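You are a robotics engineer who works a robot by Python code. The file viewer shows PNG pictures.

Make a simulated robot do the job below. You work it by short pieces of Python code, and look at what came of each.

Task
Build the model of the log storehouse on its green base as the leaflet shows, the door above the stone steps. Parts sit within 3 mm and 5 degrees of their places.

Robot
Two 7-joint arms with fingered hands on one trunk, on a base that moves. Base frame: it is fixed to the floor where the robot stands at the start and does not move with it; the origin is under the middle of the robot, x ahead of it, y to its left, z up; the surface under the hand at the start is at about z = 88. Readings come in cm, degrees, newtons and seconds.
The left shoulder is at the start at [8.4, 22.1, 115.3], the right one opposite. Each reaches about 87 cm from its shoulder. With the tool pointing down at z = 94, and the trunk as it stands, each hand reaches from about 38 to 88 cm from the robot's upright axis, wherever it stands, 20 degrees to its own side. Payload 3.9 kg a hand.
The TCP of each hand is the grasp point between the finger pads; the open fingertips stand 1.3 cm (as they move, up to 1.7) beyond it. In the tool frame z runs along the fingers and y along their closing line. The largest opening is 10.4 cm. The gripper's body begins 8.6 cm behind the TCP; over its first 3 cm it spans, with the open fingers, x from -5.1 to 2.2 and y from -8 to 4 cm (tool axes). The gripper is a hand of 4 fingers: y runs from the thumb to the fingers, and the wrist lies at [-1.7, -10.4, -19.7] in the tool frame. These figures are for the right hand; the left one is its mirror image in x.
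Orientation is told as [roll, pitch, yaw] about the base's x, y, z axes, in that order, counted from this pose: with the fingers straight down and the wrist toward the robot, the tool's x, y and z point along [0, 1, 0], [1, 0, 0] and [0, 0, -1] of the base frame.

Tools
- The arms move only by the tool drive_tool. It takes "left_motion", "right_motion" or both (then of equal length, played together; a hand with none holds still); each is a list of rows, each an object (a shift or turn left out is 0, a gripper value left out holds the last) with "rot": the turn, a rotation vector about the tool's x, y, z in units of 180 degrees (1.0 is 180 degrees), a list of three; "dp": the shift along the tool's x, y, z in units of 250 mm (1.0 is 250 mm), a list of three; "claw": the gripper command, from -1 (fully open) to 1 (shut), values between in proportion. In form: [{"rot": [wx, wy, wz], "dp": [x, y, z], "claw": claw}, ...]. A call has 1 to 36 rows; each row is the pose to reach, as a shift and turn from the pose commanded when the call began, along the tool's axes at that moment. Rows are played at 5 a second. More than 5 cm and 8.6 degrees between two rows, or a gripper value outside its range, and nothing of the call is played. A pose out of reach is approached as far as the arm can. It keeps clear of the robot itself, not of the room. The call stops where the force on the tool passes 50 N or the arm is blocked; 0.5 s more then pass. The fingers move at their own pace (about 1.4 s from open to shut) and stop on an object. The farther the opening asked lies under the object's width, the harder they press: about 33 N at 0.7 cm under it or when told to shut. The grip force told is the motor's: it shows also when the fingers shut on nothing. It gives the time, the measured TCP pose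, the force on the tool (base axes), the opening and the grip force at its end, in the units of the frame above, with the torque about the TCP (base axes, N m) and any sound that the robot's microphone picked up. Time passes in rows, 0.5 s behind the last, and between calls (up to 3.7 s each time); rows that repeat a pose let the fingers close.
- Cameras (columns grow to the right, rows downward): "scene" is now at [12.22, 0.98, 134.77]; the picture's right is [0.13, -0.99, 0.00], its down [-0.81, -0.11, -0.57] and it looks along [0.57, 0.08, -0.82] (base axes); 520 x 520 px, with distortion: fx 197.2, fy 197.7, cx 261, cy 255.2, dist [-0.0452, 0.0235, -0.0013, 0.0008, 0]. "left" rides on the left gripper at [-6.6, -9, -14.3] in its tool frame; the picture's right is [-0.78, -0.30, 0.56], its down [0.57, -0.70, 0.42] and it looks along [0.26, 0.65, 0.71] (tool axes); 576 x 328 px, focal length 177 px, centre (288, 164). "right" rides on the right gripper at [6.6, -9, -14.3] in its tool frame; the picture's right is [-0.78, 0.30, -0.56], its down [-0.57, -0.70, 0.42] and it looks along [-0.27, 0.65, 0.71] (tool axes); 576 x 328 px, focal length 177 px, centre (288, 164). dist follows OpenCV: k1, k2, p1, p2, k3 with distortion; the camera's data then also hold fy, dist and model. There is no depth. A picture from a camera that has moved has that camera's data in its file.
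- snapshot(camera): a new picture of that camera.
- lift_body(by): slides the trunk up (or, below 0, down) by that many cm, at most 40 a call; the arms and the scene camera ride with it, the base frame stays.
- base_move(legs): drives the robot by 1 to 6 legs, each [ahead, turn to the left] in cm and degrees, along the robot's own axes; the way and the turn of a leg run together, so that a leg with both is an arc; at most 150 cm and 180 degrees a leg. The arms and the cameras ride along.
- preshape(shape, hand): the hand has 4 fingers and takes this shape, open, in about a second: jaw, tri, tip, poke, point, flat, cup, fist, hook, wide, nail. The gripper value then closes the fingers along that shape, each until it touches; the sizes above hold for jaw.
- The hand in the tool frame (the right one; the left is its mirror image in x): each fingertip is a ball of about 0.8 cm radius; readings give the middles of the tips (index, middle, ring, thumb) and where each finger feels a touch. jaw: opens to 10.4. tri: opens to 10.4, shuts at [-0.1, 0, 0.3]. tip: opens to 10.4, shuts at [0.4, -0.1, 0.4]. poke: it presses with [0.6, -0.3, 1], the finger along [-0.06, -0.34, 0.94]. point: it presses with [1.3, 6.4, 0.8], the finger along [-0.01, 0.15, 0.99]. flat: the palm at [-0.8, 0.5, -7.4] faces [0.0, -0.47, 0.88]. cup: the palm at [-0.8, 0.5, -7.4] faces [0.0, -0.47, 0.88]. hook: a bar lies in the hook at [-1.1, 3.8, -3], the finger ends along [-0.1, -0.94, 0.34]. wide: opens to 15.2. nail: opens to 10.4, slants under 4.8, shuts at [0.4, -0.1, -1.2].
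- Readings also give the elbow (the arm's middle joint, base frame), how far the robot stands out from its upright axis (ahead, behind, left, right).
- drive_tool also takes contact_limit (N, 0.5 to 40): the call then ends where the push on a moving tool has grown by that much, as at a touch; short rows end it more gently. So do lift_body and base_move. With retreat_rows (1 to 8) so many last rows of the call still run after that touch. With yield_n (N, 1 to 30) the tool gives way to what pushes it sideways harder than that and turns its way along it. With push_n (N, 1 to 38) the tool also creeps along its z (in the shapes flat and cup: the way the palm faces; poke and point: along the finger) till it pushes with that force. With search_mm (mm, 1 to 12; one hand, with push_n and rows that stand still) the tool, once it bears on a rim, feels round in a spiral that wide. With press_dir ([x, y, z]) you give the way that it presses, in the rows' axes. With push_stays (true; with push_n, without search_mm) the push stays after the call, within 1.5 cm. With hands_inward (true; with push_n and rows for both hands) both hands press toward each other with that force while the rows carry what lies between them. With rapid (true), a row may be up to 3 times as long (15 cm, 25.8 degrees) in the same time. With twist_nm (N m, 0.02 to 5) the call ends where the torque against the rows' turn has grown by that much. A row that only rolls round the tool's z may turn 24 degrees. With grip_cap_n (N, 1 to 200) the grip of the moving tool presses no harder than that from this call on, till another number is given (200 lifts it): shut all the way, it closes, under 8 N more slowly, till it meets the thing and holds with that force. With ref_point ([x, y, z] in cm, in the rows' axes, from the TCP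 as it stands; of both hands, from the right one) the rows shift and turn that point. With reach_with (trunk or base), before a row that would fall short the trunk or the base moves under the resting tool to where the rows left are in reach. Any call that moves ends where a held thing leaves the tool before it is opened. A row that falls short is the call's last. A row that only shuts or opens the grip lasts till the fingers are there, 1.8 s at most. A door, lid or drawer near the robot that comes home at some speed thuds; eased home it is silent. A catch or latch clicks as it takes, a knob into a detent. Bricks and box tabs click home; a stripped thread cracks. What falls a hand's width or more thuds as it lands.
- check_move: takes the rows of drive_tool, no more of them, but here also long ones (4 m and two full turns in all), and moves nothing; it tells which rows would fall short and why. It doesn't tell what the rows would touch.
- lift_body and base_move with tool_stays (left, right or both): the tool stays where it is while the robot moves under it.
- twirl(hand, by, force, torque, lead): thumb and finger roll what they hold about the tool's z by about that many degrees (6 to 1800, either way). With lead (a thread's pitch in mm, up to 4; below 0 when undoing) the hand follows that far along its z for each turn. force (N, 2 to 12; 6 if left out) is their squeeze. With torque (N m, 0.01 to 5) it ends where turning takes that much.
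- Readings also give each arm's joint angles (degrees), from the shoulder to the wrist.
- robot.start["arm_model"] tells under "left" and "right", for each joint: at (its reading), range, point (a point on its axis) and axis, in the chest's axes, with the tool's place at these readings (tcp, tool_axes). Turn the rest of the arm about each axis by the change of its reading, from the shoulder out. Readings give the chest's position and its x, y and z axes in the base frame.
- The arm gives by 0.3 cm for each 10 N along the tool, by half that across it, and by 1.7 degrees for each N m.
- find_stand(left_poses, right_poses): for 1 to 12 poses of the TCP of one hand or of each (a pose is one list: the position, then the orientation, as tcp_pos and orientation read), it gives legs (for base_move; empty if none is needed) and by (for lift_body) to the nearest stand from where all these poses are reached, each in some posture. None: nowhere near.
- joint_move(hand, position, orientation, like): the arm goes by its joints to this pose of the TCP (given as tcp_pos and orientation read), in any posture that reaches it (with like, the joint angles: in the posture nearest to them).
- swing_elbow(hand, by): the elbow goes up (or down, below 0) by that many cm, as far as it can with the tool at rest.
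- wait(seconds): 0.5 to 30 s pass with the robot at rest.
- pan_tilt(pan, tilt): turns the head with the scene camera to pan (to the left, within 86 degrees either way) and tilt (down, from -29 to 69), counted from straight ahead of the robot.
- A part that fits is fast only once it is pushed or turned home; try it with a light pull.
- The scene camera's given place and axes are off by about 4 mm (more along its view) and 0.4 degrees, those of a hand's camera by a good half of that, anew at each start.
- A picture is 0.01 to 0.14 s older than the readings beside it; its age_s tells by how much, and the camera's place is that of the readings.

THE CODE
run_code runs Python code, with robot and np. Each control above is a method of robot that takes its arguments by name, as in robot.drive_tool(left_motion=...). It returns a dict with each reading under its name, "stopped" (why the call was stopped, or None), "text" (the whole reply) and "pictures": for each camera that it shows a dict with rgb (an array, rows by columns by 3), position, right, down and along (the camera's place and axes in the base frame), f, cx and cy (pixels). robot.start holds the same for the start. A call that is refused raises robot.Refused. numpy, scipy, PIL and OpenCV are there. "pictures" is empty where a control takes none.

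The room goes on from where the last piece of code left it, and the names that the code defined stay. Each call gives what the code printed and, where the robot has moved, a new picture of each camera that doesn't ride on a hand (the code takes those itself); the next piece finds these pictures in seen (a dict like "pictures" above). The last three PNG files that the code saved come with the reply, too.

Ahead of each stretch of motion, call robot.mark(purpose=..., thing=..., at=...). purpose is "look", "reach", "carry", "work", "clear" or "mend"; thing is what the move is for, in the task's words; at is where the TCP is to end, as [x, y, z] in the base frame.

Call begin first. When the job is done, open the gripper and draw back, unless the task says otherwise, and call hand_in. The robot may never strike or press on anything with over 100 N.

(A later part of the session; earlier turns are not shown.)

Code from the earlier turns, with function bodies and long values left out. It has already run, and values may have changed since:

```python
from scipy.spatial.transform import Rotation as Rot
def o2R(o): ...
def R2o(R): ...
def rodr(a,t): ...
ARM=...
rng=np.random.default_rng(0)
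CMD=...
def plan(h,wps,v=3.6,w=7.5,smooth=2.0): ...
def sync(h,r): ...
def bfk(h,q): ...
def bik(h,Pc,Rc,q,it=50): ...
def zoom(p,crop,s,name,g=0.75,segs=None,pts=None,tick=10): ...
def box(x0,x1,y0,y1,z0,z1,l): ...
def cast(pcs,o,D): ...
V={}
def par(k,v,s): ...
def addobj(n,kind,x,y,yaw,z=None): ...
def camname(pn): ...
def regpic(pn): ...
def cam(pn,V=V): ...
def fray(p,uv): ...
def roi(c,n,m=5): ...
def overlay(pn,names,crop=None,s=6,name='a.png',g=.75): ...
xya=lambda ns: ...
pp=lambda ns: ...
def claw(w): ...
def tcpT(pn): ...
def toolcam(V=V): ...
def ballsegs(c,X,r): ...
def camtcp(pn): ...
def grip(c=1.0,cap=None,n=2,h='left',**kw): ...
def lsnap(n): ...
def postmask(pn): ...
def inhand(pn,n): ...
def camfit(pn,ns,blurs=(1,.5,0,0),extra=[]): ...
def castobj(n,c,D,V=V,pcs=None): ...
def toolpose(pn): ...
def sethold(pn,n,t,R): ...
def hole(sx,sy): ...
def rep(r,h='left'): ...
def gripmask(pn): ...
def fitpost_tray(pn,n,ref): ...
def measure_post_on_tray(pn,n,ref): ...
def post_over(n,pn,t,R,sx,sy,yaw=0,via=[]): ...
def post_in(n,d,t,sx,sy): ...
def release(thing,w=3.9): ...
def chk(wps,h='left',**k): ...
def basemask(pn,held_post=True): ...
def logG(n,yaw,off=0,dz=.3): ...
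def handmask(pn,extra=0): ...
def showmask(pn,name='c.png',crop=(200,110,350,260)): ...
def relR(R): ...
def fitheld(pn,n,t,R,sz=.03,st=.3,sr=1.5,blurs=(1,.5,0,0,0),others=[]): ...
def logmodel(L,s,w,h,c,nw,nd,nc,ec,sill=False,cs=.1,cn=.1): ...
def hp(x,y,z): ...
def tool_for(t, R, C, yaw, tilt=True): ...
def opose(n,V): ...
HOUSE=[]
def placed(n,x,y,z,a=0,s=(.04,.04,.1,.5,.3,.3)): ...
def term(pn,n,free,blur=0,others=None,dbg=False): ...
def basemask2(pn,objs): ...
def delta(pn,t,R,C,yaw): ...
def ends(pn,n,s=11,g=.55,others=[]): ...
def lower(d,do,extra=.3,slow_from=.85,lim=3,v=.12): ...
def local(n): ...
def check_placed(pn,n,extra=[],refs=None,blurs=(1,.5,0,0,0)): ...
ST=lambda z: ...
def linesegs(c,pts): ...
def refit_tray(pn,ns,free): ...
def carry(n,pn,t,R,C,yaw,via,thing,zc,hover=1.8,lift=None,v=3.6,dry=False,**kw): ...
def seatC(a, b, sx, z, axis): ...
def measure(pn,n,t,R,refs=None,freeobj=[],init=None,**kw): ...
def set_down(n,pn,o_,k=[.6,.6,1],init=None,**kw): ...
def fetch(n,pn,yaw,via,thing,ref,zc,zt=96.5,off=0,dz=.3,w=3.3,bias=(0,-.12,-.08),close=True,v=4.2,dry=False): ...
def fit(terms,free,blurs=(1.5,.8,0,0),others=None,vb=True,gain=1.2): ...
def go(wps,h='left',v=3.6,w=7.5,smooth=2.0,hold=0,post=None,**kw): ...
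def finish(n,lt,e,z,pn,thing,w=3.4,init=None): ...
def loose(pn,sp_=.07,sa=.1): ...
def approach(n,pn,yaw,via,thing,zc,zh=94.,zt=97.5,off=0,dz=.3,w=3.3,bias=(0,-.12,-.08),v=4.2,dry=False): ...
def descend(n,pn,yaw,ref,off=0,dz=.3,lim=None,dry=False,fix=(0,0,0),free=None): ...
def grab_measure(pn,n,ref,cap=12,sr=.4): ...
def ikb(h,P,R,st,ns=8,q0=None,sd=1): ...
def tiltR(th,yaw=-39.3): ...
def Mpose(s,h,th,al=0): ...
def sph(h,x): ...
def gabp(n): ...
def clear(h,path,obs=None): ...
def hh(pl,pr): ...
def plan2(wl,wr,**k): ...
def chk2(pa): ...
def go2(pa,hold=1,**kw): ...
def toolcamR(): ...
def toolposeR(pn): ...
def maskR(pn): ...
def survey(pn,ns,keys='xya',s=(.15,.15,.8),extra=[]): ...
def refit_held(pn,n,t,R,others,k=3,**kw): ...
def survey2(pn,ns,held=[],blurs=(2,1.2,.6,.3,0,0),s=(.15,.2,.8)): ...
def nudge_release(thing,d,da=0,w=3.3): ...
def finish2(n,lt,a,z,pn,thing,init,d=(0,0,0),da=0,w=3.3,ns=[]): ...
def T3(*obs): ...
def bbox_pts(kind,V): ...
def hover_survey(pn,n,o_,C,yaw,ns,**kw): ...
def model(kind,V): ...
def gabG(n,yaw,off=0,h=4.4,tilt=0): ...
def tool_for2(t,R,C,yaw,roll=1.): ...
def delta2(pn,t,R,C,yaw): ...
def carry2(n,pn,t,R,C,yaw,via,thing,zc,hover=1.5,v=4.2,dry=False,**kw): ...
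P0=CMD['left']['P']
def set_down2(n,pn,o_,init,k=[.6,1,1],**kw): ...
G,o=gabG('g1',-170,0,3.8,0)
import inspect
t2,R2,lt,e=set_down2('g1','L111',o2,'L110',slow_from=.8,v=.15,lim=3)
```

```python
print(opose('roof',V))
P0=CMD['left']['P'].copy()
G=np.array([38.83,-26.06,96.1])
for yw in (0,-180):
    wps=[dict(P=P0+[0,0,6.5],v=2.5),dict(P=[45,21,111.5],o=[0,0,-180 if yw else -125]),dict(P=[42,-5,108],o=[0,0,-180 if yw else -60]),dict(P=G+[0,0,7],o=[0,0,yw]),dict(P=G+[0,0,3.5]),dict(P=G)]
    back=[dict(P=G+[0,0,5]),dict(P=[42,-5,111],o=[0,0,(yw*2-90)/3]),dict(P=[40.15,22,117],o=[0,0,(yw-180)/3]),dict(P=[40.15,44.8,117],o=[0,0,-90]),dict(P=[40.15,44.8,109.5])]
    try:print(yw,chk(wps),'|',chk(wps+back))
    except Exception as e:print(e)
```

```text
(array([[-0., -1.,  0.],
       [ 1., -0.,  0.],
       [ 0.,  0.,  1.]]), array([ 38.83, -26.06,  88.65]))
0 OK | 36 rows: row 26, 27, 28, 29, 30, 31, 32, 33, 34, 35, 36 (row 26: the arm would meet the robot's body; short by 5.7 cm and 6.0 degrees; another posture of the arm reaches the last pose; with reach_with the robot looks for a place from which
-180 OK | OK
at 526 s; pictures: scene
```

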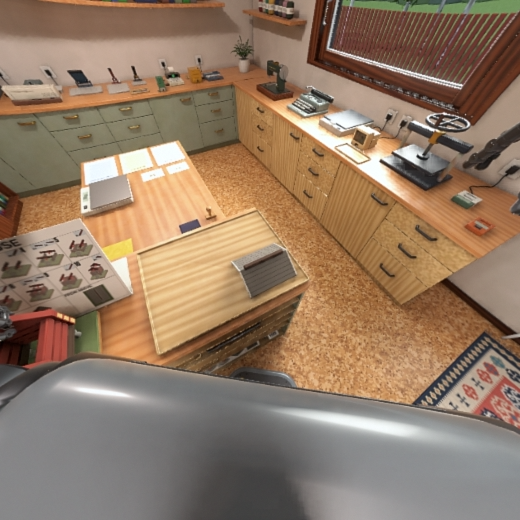

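```python
for P_,yw in((G,-180),([40.15,44.8,109.5],-90),([40.15,44.8,117],-90)):
    mg,q,pts=ikb('left',P_,o2R([0,0,yw]),ST(137.4),ns=24);print(mg,q,pts[0,3])
wps=[dict(P=P0+[0,0,6],v=2.5),dict(P=[46.3,35,112.5],o=[0,0,-180])]
print(chk(wps))
robot.mark(purpose='clear',thing='gable',at=[46.3,35,112.5])
r=go(wps,hold=1);lsnap('L113')
loose('L113',.12,.12);handmask('L113')
for bl in((2,1.3),(.8,.4),(0,0)):
    basemask2('L113',HOUSE)
    fit([('L113',m) for m in ['base']+HOUSE[:-1]],pp(['L113']),blurs=bl,vb=False,gain=1.4,others=HOUSE)
overlay('L113',['base']+HOUSE,(260,60,480,260),5,'a.png');zoom(cam('L113'),(260,60,480,260),5,'b.png')
```

```text
[28.67] [[  59.72   27.81  -65.23   66.03  103.9   -86.33 -101.31]] [ 37.75   3.88 126.28]
[16.47] [[ 138.48   91.26  125.98   73.57 -147.33  -78.83 -155.53]] [ 31.91  31.58 152.16]
[15.24] [[ 141.43   81.34  115.67   76.17 -141.17  -87.69 -156.76]] [ 32.29  28.27 155.79]
OK
t 530.5 | P [45.99, 35.14, 112.63] [0.3, 0.4, -180.0] | cmd [ 46.3  35.  112.5] [   0.    0. -180.] | F [-0.7, 1.1, -0.7] T [-0.01, 0.01, -0.01] w 3.35 gf 0.1 q [-50, 85, 39, 100, 110, -114, -149] chest 137.64
  camtcp [ 46.    35.11 112.56] [   0.18    0.23 -180.03] minus cmd [-0.3   0.11  0.06]
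at 531 s; pictures: scene, a.png, b.png
```

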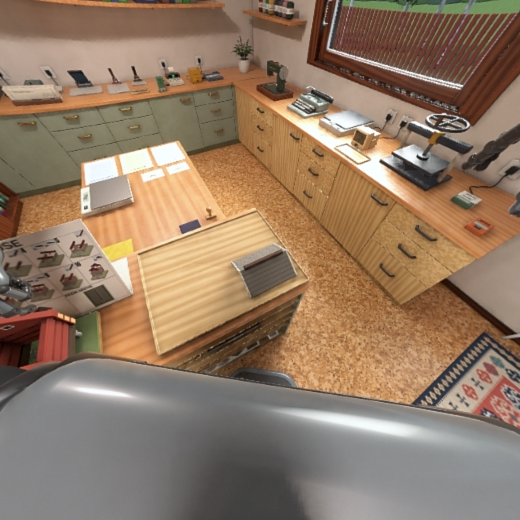

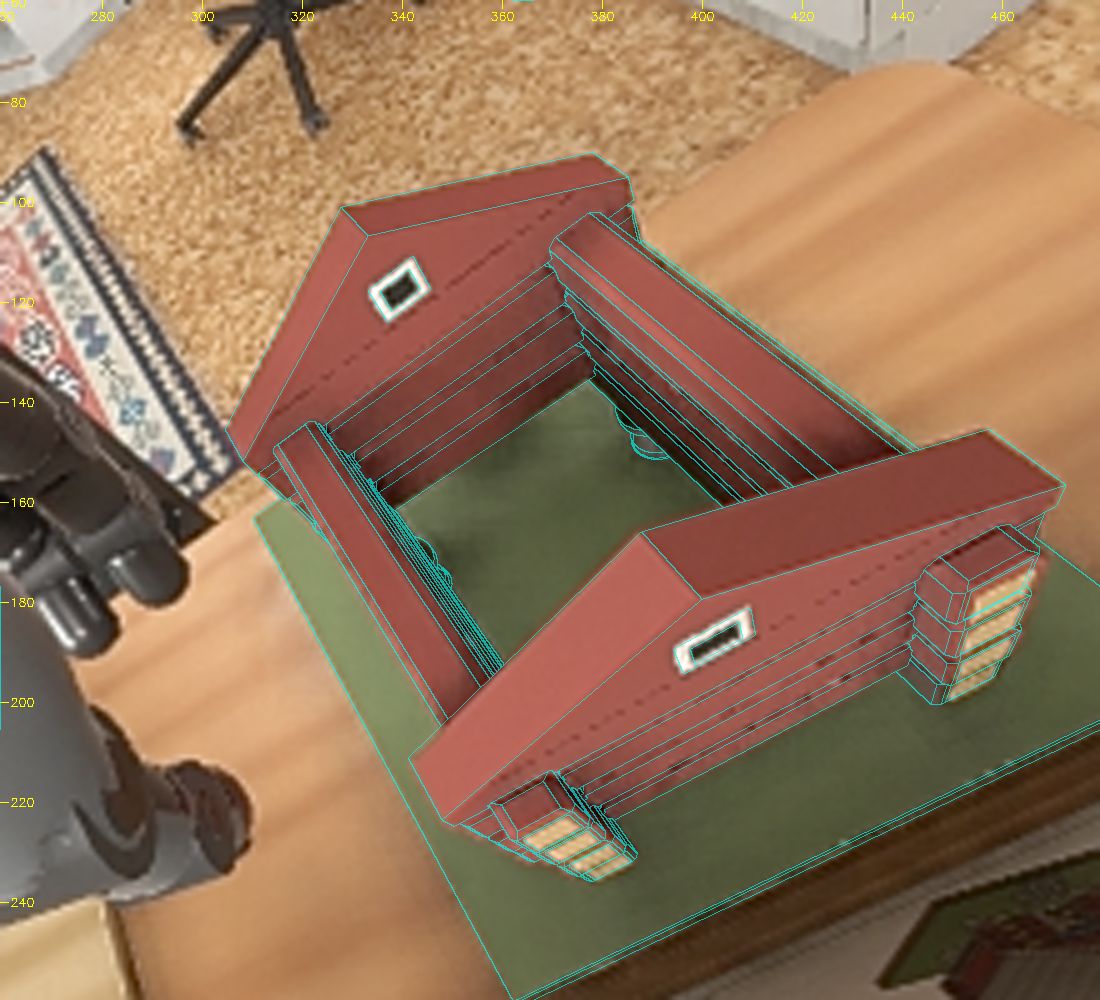

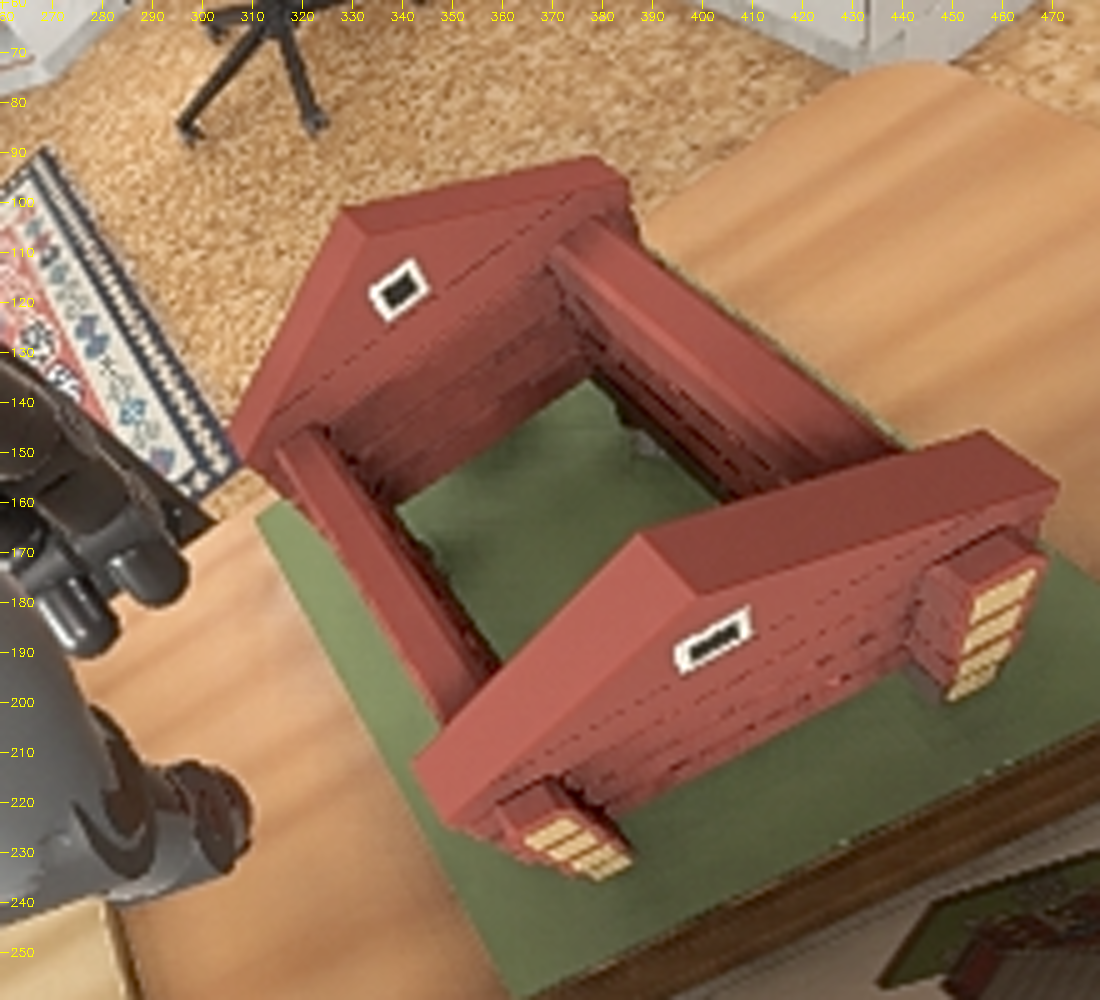

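```python
placed_ok=True
for k in 'rp':V['g1.'+k]=0
V['g1.z']=11.05 if V['g1.z']<50 else V['g1.z']
local('g1')
survey2('L113',['g1','g2','lA','lD','sC'],blurs=(1,.6,.3,0,0),s=(.15,.15,.7))
overlay('L113',['base']+HOUSE,(300,80,480,260),6,'a.png')
qc=np.array([-50, 85, 39, 100, 110, -114, -149.])
for P_,yw in((G,-180),([40.15,44.8,109.5],-90),([40.15,44.8,117],-90)):
    mg,q,pts=ikb('left',P_,o2R([0,0,yw]),ST(137.4),ns=24,q0=[-20,85,20,90,90,-100,-90],sd=.3);print(mg,q,pts[0,3])
print(ARM['left']['rng'])
```

```text
g1 on base [ 7.09 -0.14 11.05] rpy [ 0.    0.   89.17]
g1 on base [ 7.13 -0.18 11.05] rpy [ 0.    0.   89.85]
g2 on base [-6.87 -0.16 11.05] rpy [ 0.    0.   89.96]
lA on base [ 0.08  5.37 11.03] rpy [ 0.    0.   -0.09]
lD on base [ 0.09 -5.66 11.03] rpy [0.  0.  0.1]
sC on base [ 7.02 -0.09  9.83] rpy [ 0.    0.   89.73]
[27.66] [[  58.64   27.33  -63.38   66.09  102.16  -87.34 -101.05]] [ 37.53   3.96 125.79]
[13.2] [[ -51.99   48.74   61.11   95.02  107.75 -101.8   -90.67]] [  8.77  43.03 128.51]
[8.17] [[ -56.18   52.31   70.67   96.68  114.59 -106.83  -84.8 ]] [  8.9   43.88 131.37]
[[ -66.  170.]
 [ -23.  147.]
 [-147.  147.]
 [   2.  144.]
 [-164.  164.]
 [-115.  115.]
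 [-172.  172.]]
at 531 s; pictures: a.png
```

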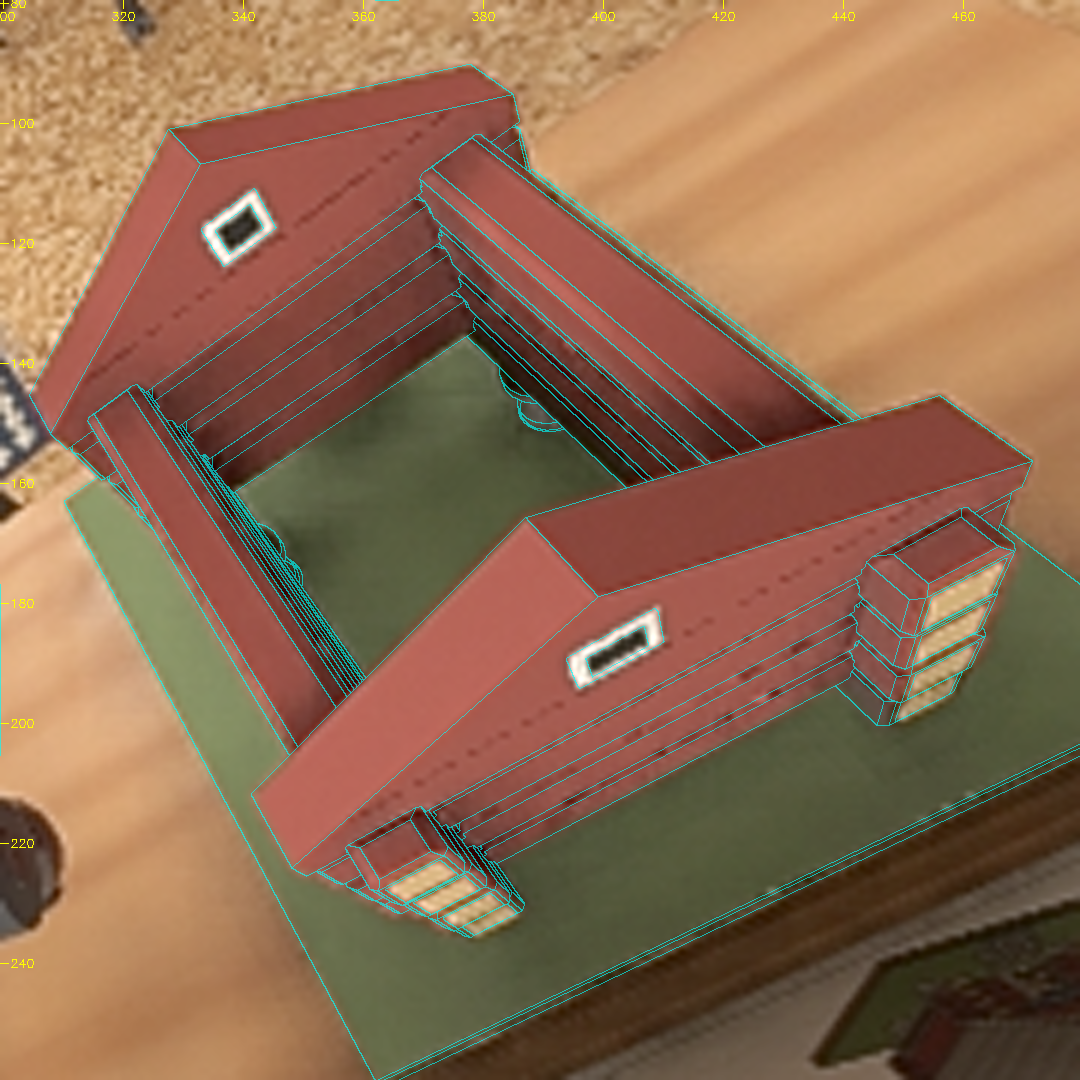

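```python
wps=[dict(P=[43,0,108]),dict(P=G+[0.3,2,6.5]),dict(P=G+[0,0,3.5],v=2)]
print(chk(wps+[dict(P=G)]))
robot.mark(purpose='reach',thing='roof',at=G.tolist())
r=go(wps,hold=1,v=4.3);lsnap('L114');print(r['left_fingertips'],r['left_elbow'])
overlay('L114',['roof'],(130,30,500,328),3,'a.png');zoom(cam('L114'),(130,30,500,328),3,'b.png')
```

```text
22 rows: row 12, 13, 14, 15, 16, 17, 18, 19, 20, 21, 22 (row 12: joint 1, 2 at its end (1 is at the shoulder); short by 3.2 cm and 0.0 degrees; another posture of the arm reaches the last pose; with reach_with the robot looks for a place f
  !! OFF [ 3.83 26.31  8.46] .3, 38.9]
right_elbow: [-33.11, -37.85, 152.12]
left joints allow a turn about the tool's z of: [0.0, -110.0]
trunk travel left (down, up): [-82.8, 11.2]
robot x, y, heading: [-6.88, 1.01, -35.8]
stands out: [55.0, 23.7, 48.1, 54.6]
chest position: [-6.8, 0.95, 137.54]
chest axes: [[0.8091, -0.5877, 0.0002], [0.5877, 0.8091, -0.0003], [0.0, 0.0003, 1.0]]
head pan, tilt: [7.6, 55.2]
stops so far: 1
t 535.6 | P [42.66, 0.25, 108.06] [0.2, 0.3, 180.1] | cmd [ 42.66   0.25 108.06] [   0.2    0.3 -179.9] | F [-0.2, -0.3, 0.3] T [-0.04, -0.01, -0.01] w 3.35 gf 0.1 q [-67, 147, 45, 100, 154, -71, -130] chest 137.54
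    left hand out of reach, approached as far as the arm can row 10 (row 10: joint 1, 2 at its end (1 is at the shoulder); short by 2.9 cm and 0.0 degrees)
  camtcp [ 42.7    0.17 108.11] [   0.36    0.41 -180.1 ] minus cmd [ 0.04 -0.08  0.05]
[[-0.9, 2.62, 0.47], [1.1, 2.52, 0.46], [2.97, -0.67, -5.45], [0.0, -2.73, 0.23]] [36.43, 19.13, 150.63]
at 536 s; pictures: scene, a.png, b.png
```

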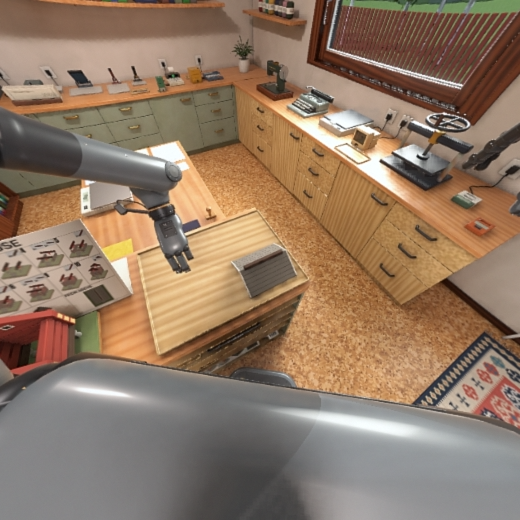

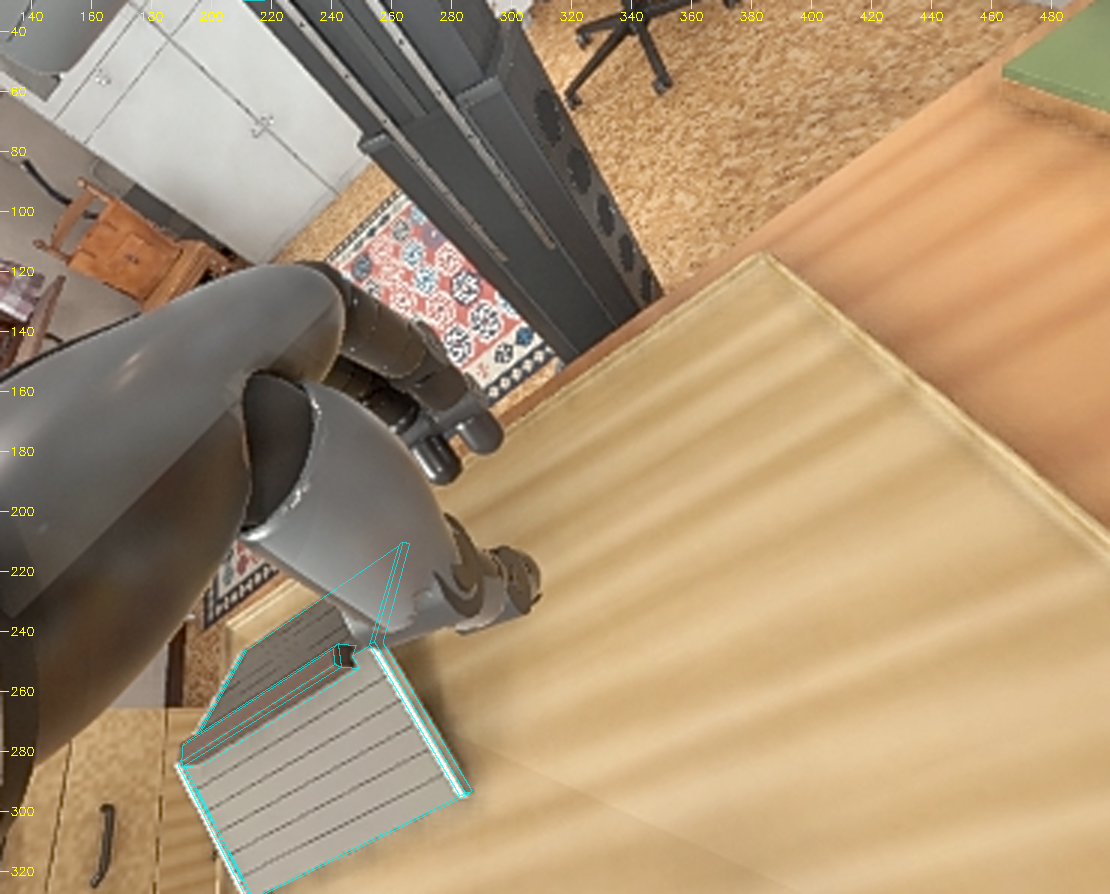

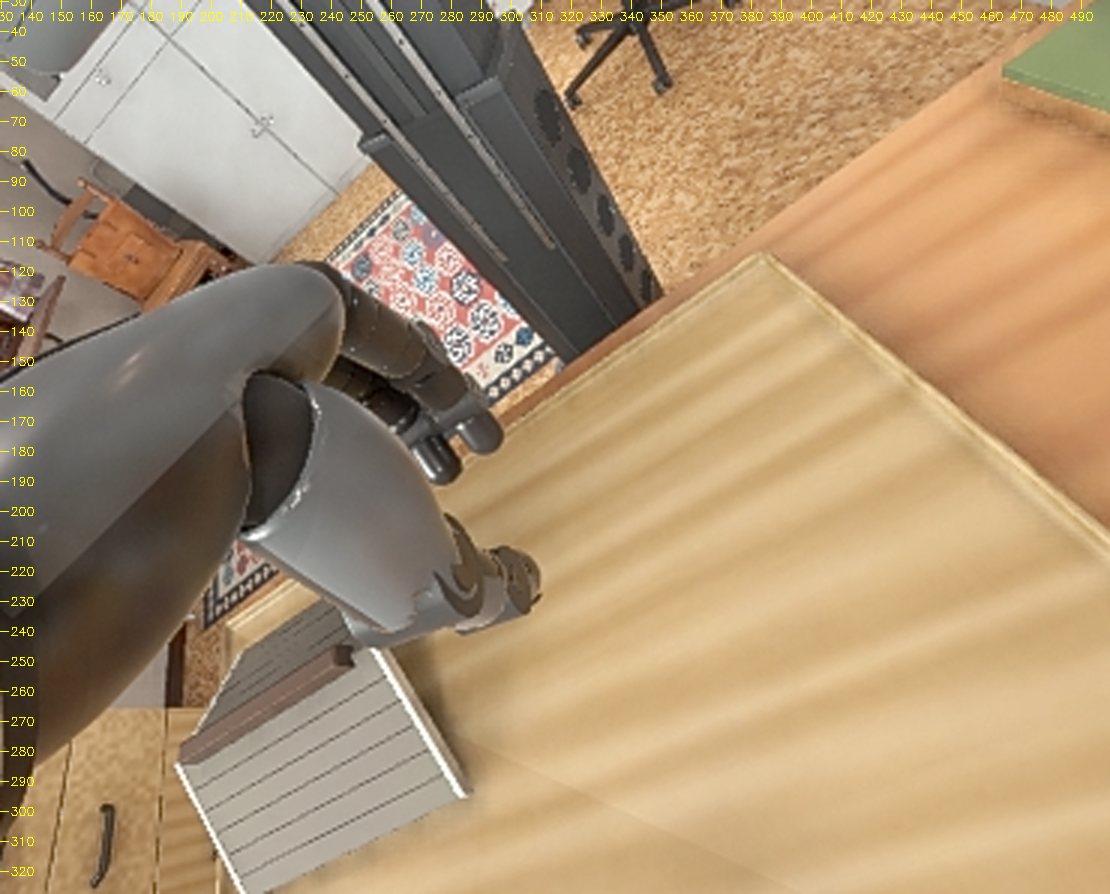

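```python
qn=np.array(r['left_joints'] if 'left_joints' in r else [-67,147,45,100,154,-71,-130],float);print([k for k in r if 'joint' in k],qn)
print(r['text'][:900])
def tryp(wps):
    print(chk(wps))
tryp([dict(P=[42,-12,105],o=[0,0,-120]),dict(P=G+[0,0,6.5],o=[0,0,-30]),dict(P=G+[0,0,3.5],o=[0,0,0]),dict(P=G)])
tryp([dict(P=[48,-12,103],o=[0,0,-180]),dict(P=G+[0,0,3.5],o=[0,0,-180]),dict(P=G)])
tryp([dict(P=[44,-8,103],o=[0,0,-150]),dict(P=G+[1,4,4.5],o=[0,0,-150]),dict(P=G+[0,0,3.5],o=[0,0,-180]),dict(P=G)])
tryp([dict(P=[44,-8,103],o=[0,0,-130]),dict(P=G+[1,4,4.5],o=[0,0,-130]),dict(P=G+[0,0,3.5],o=[0,0,-180]),dict(P=G)])
```

```text
['left_joint angles', 'right_joint angles', "left joints allow a turn about the tool's z of"] [ -67.  147.   45.  100.  154.  -71. -130.]
time: 535.6
left_tcp_pos: [42.66, 0.25, 108.06]
left_orientation: [0.2, 0.3, 180.1]
left_wrist_force: [-0.2, -0.3, 0.3]
left_torque: [-0.04, -0.01, -0.01]
left_grip_width: 3.35
left_finger_force: 0.1
left_shape: tri
left_fingertips: [[-0.9, 2.62, 0.47], [1.1, 2.52, 0.46], [2.97, -0.67, -5.45], [0.0, -2.73, 0.23]]
left_joint angles: [-66.6, 146.7, 44.9, 100.1, 153.7, -71.3, -130.2]
left_elbow: [36.43, 19.13, 150.63]
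left hand out of reach, approached as far as the arm can: row 10 (row 10: joint 1, 2 at its end (1 is at the shoulder); short by 2.9 cm and 0.0 degrees)
right_tcp_pos: [9.85, -51.77, 137.58]
right_orientation: [0.0, 0.3, -36.1]
right_wrist_force: [0.3, 0.1, 0.0]
right_torque: [0.01, 0.0, 0.0]
right_grip_width: 9.76
right_finger_force: 0.0
right_shape: tri
right_fingertips: [[1.22, 5.96, 0.31], [-1.1, 6.04, 0.41], [-2.96, -0.72, -5.44], [-0.05, -6.02, 0.05]]
right_joint angles:
27 rows: row 3, 4, 5, 6, 7, 8, 9, 10, 11, 12, 13, 14, 15, 16, 17, 18, 19, 20, 21, 22, 23, 24, 25, 26, 27 (row 3: joint 1, 2 at its end (1 is at the shoulder); short by 1.7 cm and 7.0 degrees; another posture of the arm reaches the last pos
12 rows: row 1, 2, 3, 4, 5, 6, 7, 8, 9, 10, 11, 12 (row 1: joint 1, 2 at its end (1 is at the shoulder); short by 0.8 cm and 0.0 degrees; another posture of the arm reaches the last pose; with reach_with the robot looks for a place from wh
16 rows: row 2, 3, 4, 5, 6, 7, 8, 9, 10, 11, 12, 13, 14, 15, 16 (row 2: joint 1, 2 at its end (1 is at the shoulder); short by 1.9 cm and 5.0 degrees; another posture of the arm reaches the last pose; with reach_with the robot looks for a 
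21 rows: row 2, 3, 4, 5, 6, 7, 8, 9, 10, 11, 12, 13, 14, 15, 16, 17, 18, 19, 20, 21 (row 2: joint 1, 2 at its end (1 is at the shoulder); short by 0.7 cm and 3.0 degrees; another posture of the arm reaches the last pose; with reach_with th
at 539 s; pictures: scene
```

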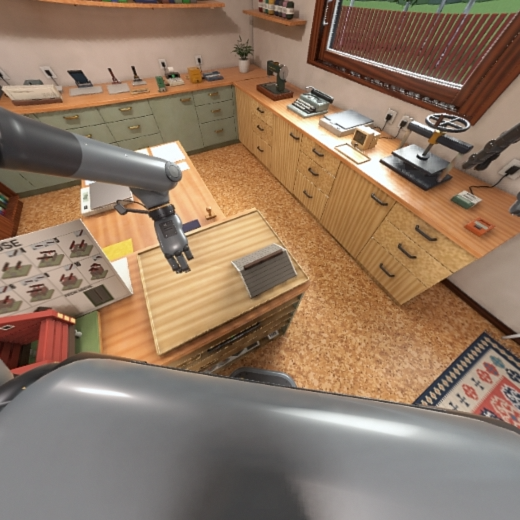

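```python
qn=np.array(r['left_joint angles']);st=ST(137.54);Rb=rodr([0,0,1],np.radians(st[2]));Tb=np.array([st[0],st[1],st[3]])
def fkw(q):
    p,rr,pts,axs=bfk('left',np.atleast_2d(q));return p@Rb.T+Tb,Rb@rr,pts@Rb.T+Tb,axs
p,rr,pts,axs=fkw(qn);print(p,R2o(rr[0]),pts[0])
for sgn in(1,-1):
    q=qn.copy();prev=None
    for k in range(121):
        p,rr,pts,axs=bfk('left',q[None])
        J=np.concatenate([np.cross(axs,p[:,None]-pts),20*axs],2).transpose(0,2,1)[0]
        nv=np.linalg.svd(J)[2][-1]
        if prev is None:nv*=sgn*np.sign(nv[0])
        else:nv*=np.sign(nv@prev)
        prev=nv
        if k%10==0:print(sgn,q.round(0),fkw(q)[2][0,3].round(1))
        q=q+nv*2
    break
mg,qg,pts=ikb('left',G+[0,0,6],o2R([0,0,-180]),st,ns=24,q0=[50,30,-60,70,100,-90,-100],sd=.3);print(mg,qg)
for s in np.linspace(0,1,9):
    p,rr,pts,axs=fkw(qn+(qg[0]-qn)*s);print(s,p[0].round(1),R2o(rr[0]).round(0),'elbow',pts[0,3].round(1),'wrist',pts[0,5].round(1))
```

```text
[[ 42.75   0.3  108.1 ]] [  0.15   0.23 179.98] [[  7.84   9.28 137.55]
 [ 10.18  15.71 138.74]
 [ 17.65  17.39 142.81]
 [ 36.45  19.22 150.68]
 [ 42.46  11.51 145.  ]
 [ 53.12  -1.34 127.8 ]
 [ 49.83  -1.35 123.39]]
1 [ -67.  147.   45.  100.  154.  -71. -130.] [ 36.5  19.2 150.7]
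1 [ -59.  154.   34.   99.  164.  -69. -137.] [ 35.7  15.8 152.8]
1 [ -55.  163.   24.   97.  176.  -68. -146.] [ 34.5  11.8 154.2]
1 [ -53.  173.   16.   95.  188.  -69. -155.] [ 33.    7.5 154.8]
1 [ -53.  183.    8.   92.  200.  -71. -163.] [ 31.3   3.3 154.4]
1 [ -54.  193.   -0.   90.  212.  -75. -171.] [ 29.4  -0.7 153.1]
1 [ -56.  202.   -9.   88.  224.  -81. -178.] [ 27.5  -4.3 150.8]
1 [ -60.  212.  -19.   86.  235.  -88. -184.] [ 25.6  -7.2 147.8]
1 [ -65.  220.  -30.   85.  245.  -95. -188.] [ 23.9  -9.3 144.4]
1 [ -72.  227.  -42.   84.  255. -102. -191.] [ 22.5 -10.5 140.7]
1 [ -81.  233.  -55.   83.  264. -109. -192.] [ 21.4 -11.  137.1]
1 [ -90.  236.  -68.   83.  273. -116. -192.] [ 20.5 -10.8 133.8]
1 [ -99.  239.  -81.   83.  282. -122. -191.] [ 20.  -10.2 130.7]
[29.72] [[ 67.09  34.7  -70.    74.08 113.3  -85.28 -97.03]]
0.0 [ 42.8   0.3 108.1] [  0.   0. 180.] elbow [ 36.5  19.2 150.7] wrist [ 53.1  -1.3 127.8]
0.125 [ 52.6   8.5 114.1] [   3.   11. -164.] elbow [ 33.5  26.5 152.4] wrist [ 59.    9.6 135.4]
0.25 [ 56.8  15.9 116. ] [   8.   12. -148.] elbow [ 30.9  32.8 150. ] wrist [ 61.1  20.1 137.5]
0.375 [ 57.5  18.9 112.9] [  12.    7. -137.] elbow [ 30.   36.6 144.3] wrist [ 61.8  26.3 133.5]
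0.5 [ 56.6  15.4 107. ] [  12.   -3. -134.] elbow [ 31.3  36.6 137.3] wrist [ 62.6  25.3 126.1]
0.625 [ 54.2   6.  101.9] [  10.  -11. -138.] elbow [ 34.3  32.5 131.1] wrist [ 63.3  16.6 119.2]
0.75 [49.9 -6.2 99.6] [   8.  -14. -149.] elbow [ 37.7  24.9 127.5] wrist [ 62.3   2.4 116. ]
0.875 [ 44.3 -17.6 100. ] [   5.  -11. -164.] elbow [ 40.1  15.1 127.6] wrist [ 57.7 -13.6 117.4]
1.0 [ 38.8 -26.1 102.1] [ -0.   0. 180.] elbow [ 39.9   5.  130.9] wrist [ 49.3 -27.7 121.8]
at 539 s; pictures: none, as the robot has not moved
```

```python
lo_,hi_=ARM['left']['rng'].T
def manifold(P,o,q0):
    mg,qg,pts=ikb('left',P,o2R(o),st,ns=24,q0=q0,sd=.3);out=[]
    Pc=(np.array(P,float)-Tb)@Rb;Rc=Rb.T@o2R(o)
    for sgn in(1,-1):
        q=qg[0].copy();prev=None;L=[]
        for k in range(200):
            p,rr,pts,axs=bfk('left',q[None])
            J=np.concatenate([np.cross(axs,p[:,None]-pts),20*axs],2).transpose(0,2,1)[0]
            e=np.r_[Pc-p[0],20*Rot.from_matrix(Rc@rr[0].T).as_rotvec()]
            nv=np.linalg.svd(J)[2][-1]
            nv*=sgn*np.sign(nv[0]) if prev is None else np.sign(nv@prev)
            prev=nv;q=q+np.degrees(np.linalg.pinv(J)@e)
            if np.minimum(q-lo_,hi_-q).min()<0:break
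            L.append(q.copy());q=q+nv*2
        out=out+L if sgn==-1 else L[::-1]
    return np.array(out)
M=manifold(G+[0,0,7],[0,0,-180],[50,30,-60,70,100,-90,-100])
for q in M[::8]:
    ss=np.linspace(0,1,21)[:,None];p,rr,pts,axs=fkw(qn+(q-qn)*ss)
    print(q.round(0),'elbow',pts[-1,3].round(0),'tcp max',p.max(0).round(1),'min z',p[:,2].min().round(1),'wrist max',pts[:,5].max(0).round(0))
```

```text
[  99.   28. -120.   67.  163.  -69. -119.] elbow [ 37.  -2. 144.] tcp max [ 56.3  15.8 115.1] min z 100.5 wrist max [ 61.  28. 136.]
[  95.   31. -111.   69.  153.  -70. -114.] elbow [ 39.  -1. 142.] tcp max [ 56.7  16.  115.4] min z 100.8 wrist max [ 61.  27. 136.]
[  89.   34. -102.   71.  143.  -72. -109.] elbow [ 40.   1. 140.] tcp max [ 57.   16.4 115.6] min z 100.9 wrist max [ 62.  27. 137.]
[  83.   36.  -92.   73.  134.  -75. -104.] elbow [ 40.   3. 138.] tcp max [ 57.3  17.  115.7] min z 101.0 wrist max [ 63.  27. 137.]
[  76.   37.  -82.   74.  125.  -79. -100.] elbow [ 41.   4. 135.] tcp max [ 57.4  17.6 115.9] min z 100.8 wrist max [ 63.  26. 137.]
[ 70.  36. -74.  75. 117. -84. -97.] elbow [ 40.   5. 133.] tcp max [ 57.4  18.2 116.1] min z 100.6 wrist max [ 63.  26. 138.]
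[ 64.  34. -64.  75. 109. -89. -95.] elbow [ 40.   5. 130.] tcp max [ 57.4  19.  116.2] min z 100.1 wrist max [ 63.  26. 138.]
[ 58.  31. -54.  76. 100. -95. -93.] elbow [ 38.   6. 127.] tcp max [ 57.4  20.  116.4] min z 99.5 wrist max [ 64.  27. 138.]
[  52.   26.  -45.   76.   91. -101.  -93.] elbow [ 37.   5. 124.] tcp max [ 57.5  21.2 116.6] min z 98.7 wrist max [ 64.  28. 138.]
[  48.   20.  -36.   75.   82. -108.  -93.] elbow [ 35.   4. 121.] tcp max [ 57.6  22.5 116.8] min z 97.8 wrist max [ 64.  28. 139.]
[  45.   14.  -27.   75.   72. -114.  -95.] elbow [ 32.   3. 119.] tcp max [ 57.9  24.  117.2] min z 96.8 wrist max [ 63.  30. 139.]
at 539 s; pictures: none, as the robot has not moved
```

```python
from scipy.optimize import least_squares
Rg=o2R([0,0,-180])
def resid(x,ret=False):
    qm,qf=x[:7],x[7:]
    ss=np.linspace(0,1,11)[1:,None];Q=np.r_[qn+(qm-qn)*ss,qm+(qf-qm)*ss];p,rr,pts,axs=fkw(Q)
    if ret:return Q,p,rr,pts
    p0=np.r_[[[42.75,.3,108.1]],p];ro=Rot.from_matrix(Rg@rr.transpose(0,2,1)).as_rotvec()
    return np.r_[np.diff(p0,axis=0).ravel()*1.0,np.clip(p[:,1]-6,0,None)*1.0,np.clip(103-p[:,2],0,None)*3,ro.ravel()*3,(p[-1]-(G+[0,0,7]))*20,ro[-1]*400,np.clip(15-np.minimum(x-np.r_[lo_,lo_],np.r_[hi_,hi_]-x),0,None)*.5,(qf-qg[0])*.02]
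best=None
for k in range(6):
    x0=np.r_[(qn+qg[0])/2+rng.normal(0,15,7)*(k>0),qg[0]];s_=least_squares(resid,x0)
    if best is None or s_.cost<best.cost:best=s_
    print(round(s_.cost,1),s_.x.round(0))
Q,p,rr,pts=resid(best.x,True)
for i in range(1,20,2):print(Q[i].round(0),p[i].round(1),R2o(rr[i]).round(0),'elbow',pts[i,3].round(0),'wrist',pts[i,5].round(0))
```

```text
81.7 [  -3.  100.   -2.  131.  134.  -66. -120.   74.   37.  -79.   74.  122.  -81.  -99.]
81.7 [  -3.  100.   -2.  131.  134.  -66. -120.   74.   37.  -79.   74.  122.  -81.  -99.]
81.7 [  -3.  100.   -2.  131.  134.  -66. -120.   74.   37.  -79.   74.  122.  -81.  -99.]
81.7 [  -3.  100.   -2.  131.  134.  -66. -120.   74.   37.  -79.   74.  122.  -81.  -99.]
81.7 [  -3.  100.   -2.  131.  134.  -66. -120.   74.   37.  -79.   74.  122.  -81.  -99.]
81.7 [  -3.  100.   -2.  131.  134.  -66. -120.   74.   37.  -79.   74.  122.  -81.  -99.]
[ -54.  137.   36.  106.  150.  -70. -128.] [ 45.3   4.  111.3] [   2.    6. -176.] elbow [ 34.  24. 153.] wrist [ 54.   4. 132.]
[ -41.  128.   26.  112.  146.  -69. -126.] [ 45.8   6.1 113. ] [   6.    9. -172.] elbow [ 32.  29. 153.] wrist [ 53.   7. 134.]
[ -29.  119.   17.  118.  142.  -68. -124.] [ 44.7   5.9 113.5] [  12.    9. -170.] elbow [ 31.  33. 150.] wrist [ 52.   9. 134.]
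[ -16.  110.    8.  125.  138.  -67. -122.] [ 42.4   3.3 113.3] [  18.    7. -170.] elbow [ 30.  35. 147.] wrist [ 49.   9. 134.]
[  -3.  100.   -2.  131.  134.  -66. -120.] [ 38.7  -1.4 113.5] [  26.    5. -174.] elbow [ 31.  36. 143.] wrist [ 47.   7. 133.]
[  12.   88.  -17.  119.  132.  -69. -116.] [ 42.6  -4.7 111.9] [  29.   -3. -166.] elbow [ 33.  35. 136.] wrist [ 52.   6. 129.]
[  28.   75.  -33.  108.  129.  -72. -112.] [ 43.2 -10.2 109. ] [  27.  -10. -165.] elbow [ 36.  30. 132.] wrist [ 54.   0. 125.]
[  43.   62.  -48.   97.  127.  -75. -108.] [ 41.4 -16.6 106.1] [  21.  -14. -168.] elbow [ 39.  22. 130.] wrist [ 55.  -8. 122.]
[  59.   49.  -64.   86.  125.  -78. -103.] [ 39.  -22.2 103.8] [  11.  -11. -174.] elbow [ 41.  13. 131.] wrist [ 53. -19. 121.]
[ 74.  37. -79.  74. 122. -81. -99.] [ 38.8 -26.1 103.1] [   0.    0. -180.] elbow [ 40.   4. 134.] wrist [ 49. -28. 123.]
at 539 s; pictures: none, as the robot has not moved
```

```python
def simpath(q,X,vb=3):
    for i,x in enumerate(X):
        Pc=((x[:3]-Tb)@Rb)[None];Rc=(Rb.T@o2R(x[3:6]))[None]
        q,e,pts=bik('left',Pc,Rc,np.atleast_2d(q),it=14);q=q[0]
        if i%vb==0 or e[0]>.2 or i==len(X)-1:print(i,x[:6].round(0),q.round(0),'err',e.round(2),'elbow',(pts[0,3]@Rb.T+Tb).round(0))
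    return q
sv=dict(CMD['left']);CMD['left'].update(P=G+[0,0,7],o=np.array([0,0,-180.]))
back=[dict(P=G),dict(P=G+[0,0,5]),dict(P=[44,-5,110],o=[0,0,-150]),dict(P=[43,22,117],o=[0,0,-115]),dict(P=[40.15,44.8,117],o=[0,0,-90]),dict(P=[40.15,44.8,109.5])]
X=plan('left',back);CMD['left'].update(sv)
simpath(best.x[7:],X)
```

```text
0 [  39.  -26.  102.    0.    0. -180.] [  74.   36.  -80.   73.  122.  -80. -100.] err [0.] elbow [ 40.   4. 134.]
3 [  39.  -26.   99.    0.    0. -180.] [  72.   34.  -81.   71.  121.  -79. -102.] err [0.] elbow [ 40.   4. 132.]
6 [  41.  -18.  104.    0.    0. -169.] [ 71.  56. -80.  93. 124. -73. -92.] err [0.] elbow [ 42.  14. 137.]
9 [  43.   -9.  108.    0.    0. -155.] [ 69.  79. -78. 108. 129. -69. -88.] err [0.] elbow [ 40.  24. 141.]
12 [  44.    1.  112.    0.    0. -142.] [ 66. 100. -77. 119. 136. -66. -88.] err [0.] elbow [ 34.  32. 145.]
15 [  43.   11.  114.    0.    0. -129.] [ 65. 121. -81. 124. 144. -66. -94.] err [0.] elbow [ 26.  37. 149.]
18 [  43.   21.  117.    0.    0. -116.] [ 72. 137. -91. 121. 146. -72. -98.] err [0.] elbow [ 18.  40. 150.]
21 [  42.   32.  117.    0.    0. -105.] [  61.  144.  -93.  112.  154.  -74. -109.] err [0.] elbow [ 15.  39. 153.]
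24 [ 41.  42. 117.   0.   0. -93.] [  60.  145. -102.   96.  159.  -79. -116.] err [0.] elbow [ 15.  39. 153.]
27 [ 40.  45. 110.   0.   0. -90.] [  75.  141. -120.   89.  154.  -75. -119.] err [0.] elbow [ 16.  41. 149.]
28 [ 40.  45. 110.   0.   0. -90.] [  77.  140. -122.   88.  154.  -75. -119.] err [0.] elbow [ 16.  41. 148.]
at 539 s; pictures: none, as the robot has not moved
```

```python
for q0_ in (M[48],M[60],M[68]):
    print('start',q0_.round(0));simpath(q0_,X,vb=4)
for P_,yw in (([40.15,44.8,109.5],-90),([40.15,44.8,116],-90)):
  for q0_ in([-52,49,61,95,108,-102,-90],[75,141,-120,89,154,-75,-119]):
    mg,q,pts=ikb('left',P_,o2R([0,0,yw]),st,ns=8,q0=q0_,sd=.05);print(mg,q)
M2=manifold([40.15,44.8,110],[0,0,-90],[-52,49,61,95,108,-102,-90])
for q in M2[::8]:print(q.round(0),fkw(q)[2][0,3].round(0))
```

```text
start [ 64.  34. -64.  75. 109. -89. -95.]
0 [  39.  -26.  102.    0.    0. -180.] [ 64.  34. -65.  74. 109. -88. -96.] err [0.] elbow [ 40.   5. 129.]
4 [  39.  -24.  102.    0.    0. -177.] [ 63.  38. -66.  79. 110. -85. -94.] err [0.] elbow [ 40.   8. 130.]
8 [  42.  -12.  107.    0.    0. -160.] [ 54.  68. -59. 105. 118. -78. -83.] err [0.] elbow [ 41.  22. 134.]
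12 [  44.    1.  112.    0.    0. -142.] [ 43.  99. -52. 119. 133. -69. -86.] err [0.] elbow [ 34.  33. 143.]
16 [  43.   15.  115.    0.    0. -125.] [  47.  127.  -67.  122.  152.  -65. -100.] err [0.] elbow [ 24.  37. 152.]
20 [  42.   28.  117.    0.    0. -108.] [  66.  143.  -92.  116.  151.  -73. -104.] err [0.] elbow [ 16.  39. 152.]
24 [ 41.  42. 117.   0.   0. -93.] [  60.  145. -102.   96.  159.  -79. -116.] err [0.] elbow [ 15.  39. 153.]
28 [ 40.  45. 110.   0.   0. -90.] [  77.  140. -122.   88.  154.  -75. -119.] err [0.] elbow [ 16.  41. 148.]
start [ 55.  28. -49.  76.  96. -98. -93.]
0 [  39.  -26.  102.    0.    0. -180.] [ 57.  30. -54.  75.  99. -95. -94.] err [0.] elbow [ 38.   5. 126.]
4 [  39.  -24.  102.    0.    0. -177.] [ 59.  37. -61.  79. 106. -89. -93.] err [0.] elbow [ 40.   8. 128.]
8 [  42.  -12.  107.    0.    0. -160.] [ 48.  66. -52. 105. 114. -81. -82.] err [0.] elbow [ 40.  23. 132.]
12 [  44.    1.  112.    0.    0. -142.] [ 34.  97. -42. 118. 131. -70. -84.] err [0.] elbow [ 34.  34. 142.]
16 [  43.   15.  115.    0.    0. -125.] [  42.  128.  -63.  122.  154.  -64. -101.] err [0.] elbow [ 24.  36. 153.]
20 [  42.   28.  117.    0.    0. -108.] [  65.  143.  -92.  116.  151.  -73. -104.] err [0.] elbow [ 16.  39. 152.]
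24 [ 41.  42. 117.   0.   0. -93.] [  60.  145. -102.   96.  159.  -79. -116.] err [0.] elbow [ 15.  39. 153.]
28 [ 40.  45. 110.   0.   0. -90.] [  77.  140. -122.   88.  154.  -75. -119.] err [0.] elbow [ 16.  41. 148.]
start [  50.   23.  -40.   75.   87. -104.  -93.]
0 [  39.  -26.  102.    0.    0. -180.] [ 53.  27. -47.  75.  93. -99. -94.] err [0.] elbow [ 37.   5. 124.]
4 [  39.  -24.  102.    0.    0. -177.] [ 57.  36. -58.  79. 103. -90. -93.] err [0.] elbow [ 39.   8. 127.]
8 [  42.  -12.  107.    0.    0. -160.] [ 46.  65. -49. 105. 113. -83. -81.] err [0.] elbow [ 40.  23. 131.]
12 [  44.    1.  112.    0.    0. -142.] [ 30.  96. -37. 118. 130. -71. -83.] err [0.] elbow [ 34.  34. 141.]
16 [  43.   15.  115.    0.    0. -125.] [  41.  128.  -62.  122.  154.  -64. -101.] err [0.] elbow [ 24.  36. 153.]
20 [  42.   28.  117.    0.    0. -108.] [  65.  143.  -92.  116.  151.  -73. -104.] err [0.] elbow [ 16.  39. 152.]
24 [ 41.  42. 117.   0.   0. -93.] [  60.  145. -102.   96.  159.  -79. -116.] err [0.] elbow [ 15.  39. 153.]
28 [ 40.  45. 110.   0.   0. -90.] [  77.  140. -122.   88.  154.  -75. -119.] err [0.] elbow [ 16.  41. 148.]
[13.29] [[ -51.91   48.69   60.93   94.95  107.64 -101.71  -90.78]]
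[6.67] [[  76.68  140.33 -121.88   88.04  153.51  -74.57 -119.4 ]]
[8.91] [[ -55.53   51.68   69.2    96.65  113.5  -106.09  -85.66]]
[2.84] [[  64.93  144.16 -107.77   90.33  157.42  -80.09 -116.89]]
[ -38.   42.   67.   96.   96. -115.  -88.] [ 11.  40. 123.]
[ -48.   46.   63.   96.  104. -106.  -89.] [  9.  42. 127.]
[-56.  51.  61.  95. 111. -99. -91.] [  9.  44. 130.]
[-65.  56.  58.  94. 119. -92. -95.] [  9.  44. 135.]
at 539 s; pictures: none, as the robot has not moved
```

```python
qm=best.x[:7];qf=M[44]
Q,p,rr,pts=resid(np.r_[qm,qf],True);print('min z',p[:,2].min(),'max',p.max(0))
pm,rm,_,_=fkw(qm);om=R2o(rm[0]);print(pm,om)
robot.mark(purpose='mend',thing='roof',at=(G+[0,0,7]).tolist())
r=robot.joint_move(hand='left',position=pm[0].tolist(),orientation=om.tolist(),like=qm.tolist());sync('left',r);rep(r,'left');print(r['stopped'])
if r['stopped'] is None and np.abs(np.array(r['left_joint angles'])-qm).max()<25:
    robot.mark(purpose='reach',thing='roof',at=G.tolist())
    r=robot.joint_move(hand='left',position=(G+[0,0,7]).tolist(),orientation=[0,0,180],like=qf.tolist());sync('left',r);rep(r,'left');print(r['stopped'],CMD['left'])
    lsnap('L115');overlay('L115',['roof'],(130,30,500,328),3,'a.png');zoom(cam('L115'),(130,30,500,328),3,'b.png')
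```

```text
min z 103.1000002669458 max [ 45.83   6.29 113.5 ]
[[ 38.75  -1.4  113.5 ]] [  26.      5.32 -173.84]
t 541.5 | P [38.74, -1.41, 113.42] [25.8, 5.6, -173.9] | cmd [ 38.74  -1.41 113.42] [  25.8    5.6 -173.9] | F [0.3, -0.9, 0.7] T [-0.01, 0.03, 0.02] w 3.35 gf 0.0 q [-4, 99, 0, 131, 133, -68, -119] chest 137.36
None
t 544.5 | P [39.02, -25.96, 103.13] [-0.1, 0.1, 179.8] | cmd [ 39.02 -25.96 103.13] [  -0.1    0.1 -180.2] | F [0.6, 0.1, -0.3] T [0.01, 0.0, -0.04] w 3.35 gf 0.0 q [65, 34, -65, 75, 110, -89, -95] chest 137.4
None {'P': array([ 39.02, -25.96, 103.13]), 'o': array([  -0.1,    0.1, -180.2]), 'c': 0.326923076923077}
  camtcp [ 38.64 -26.27 103.14] [  -0.13   -0.03 -180.13] minus cmd [-0.38 -0.31  0.01]
at 545 s; pictures: scene, a.png, b.png
```

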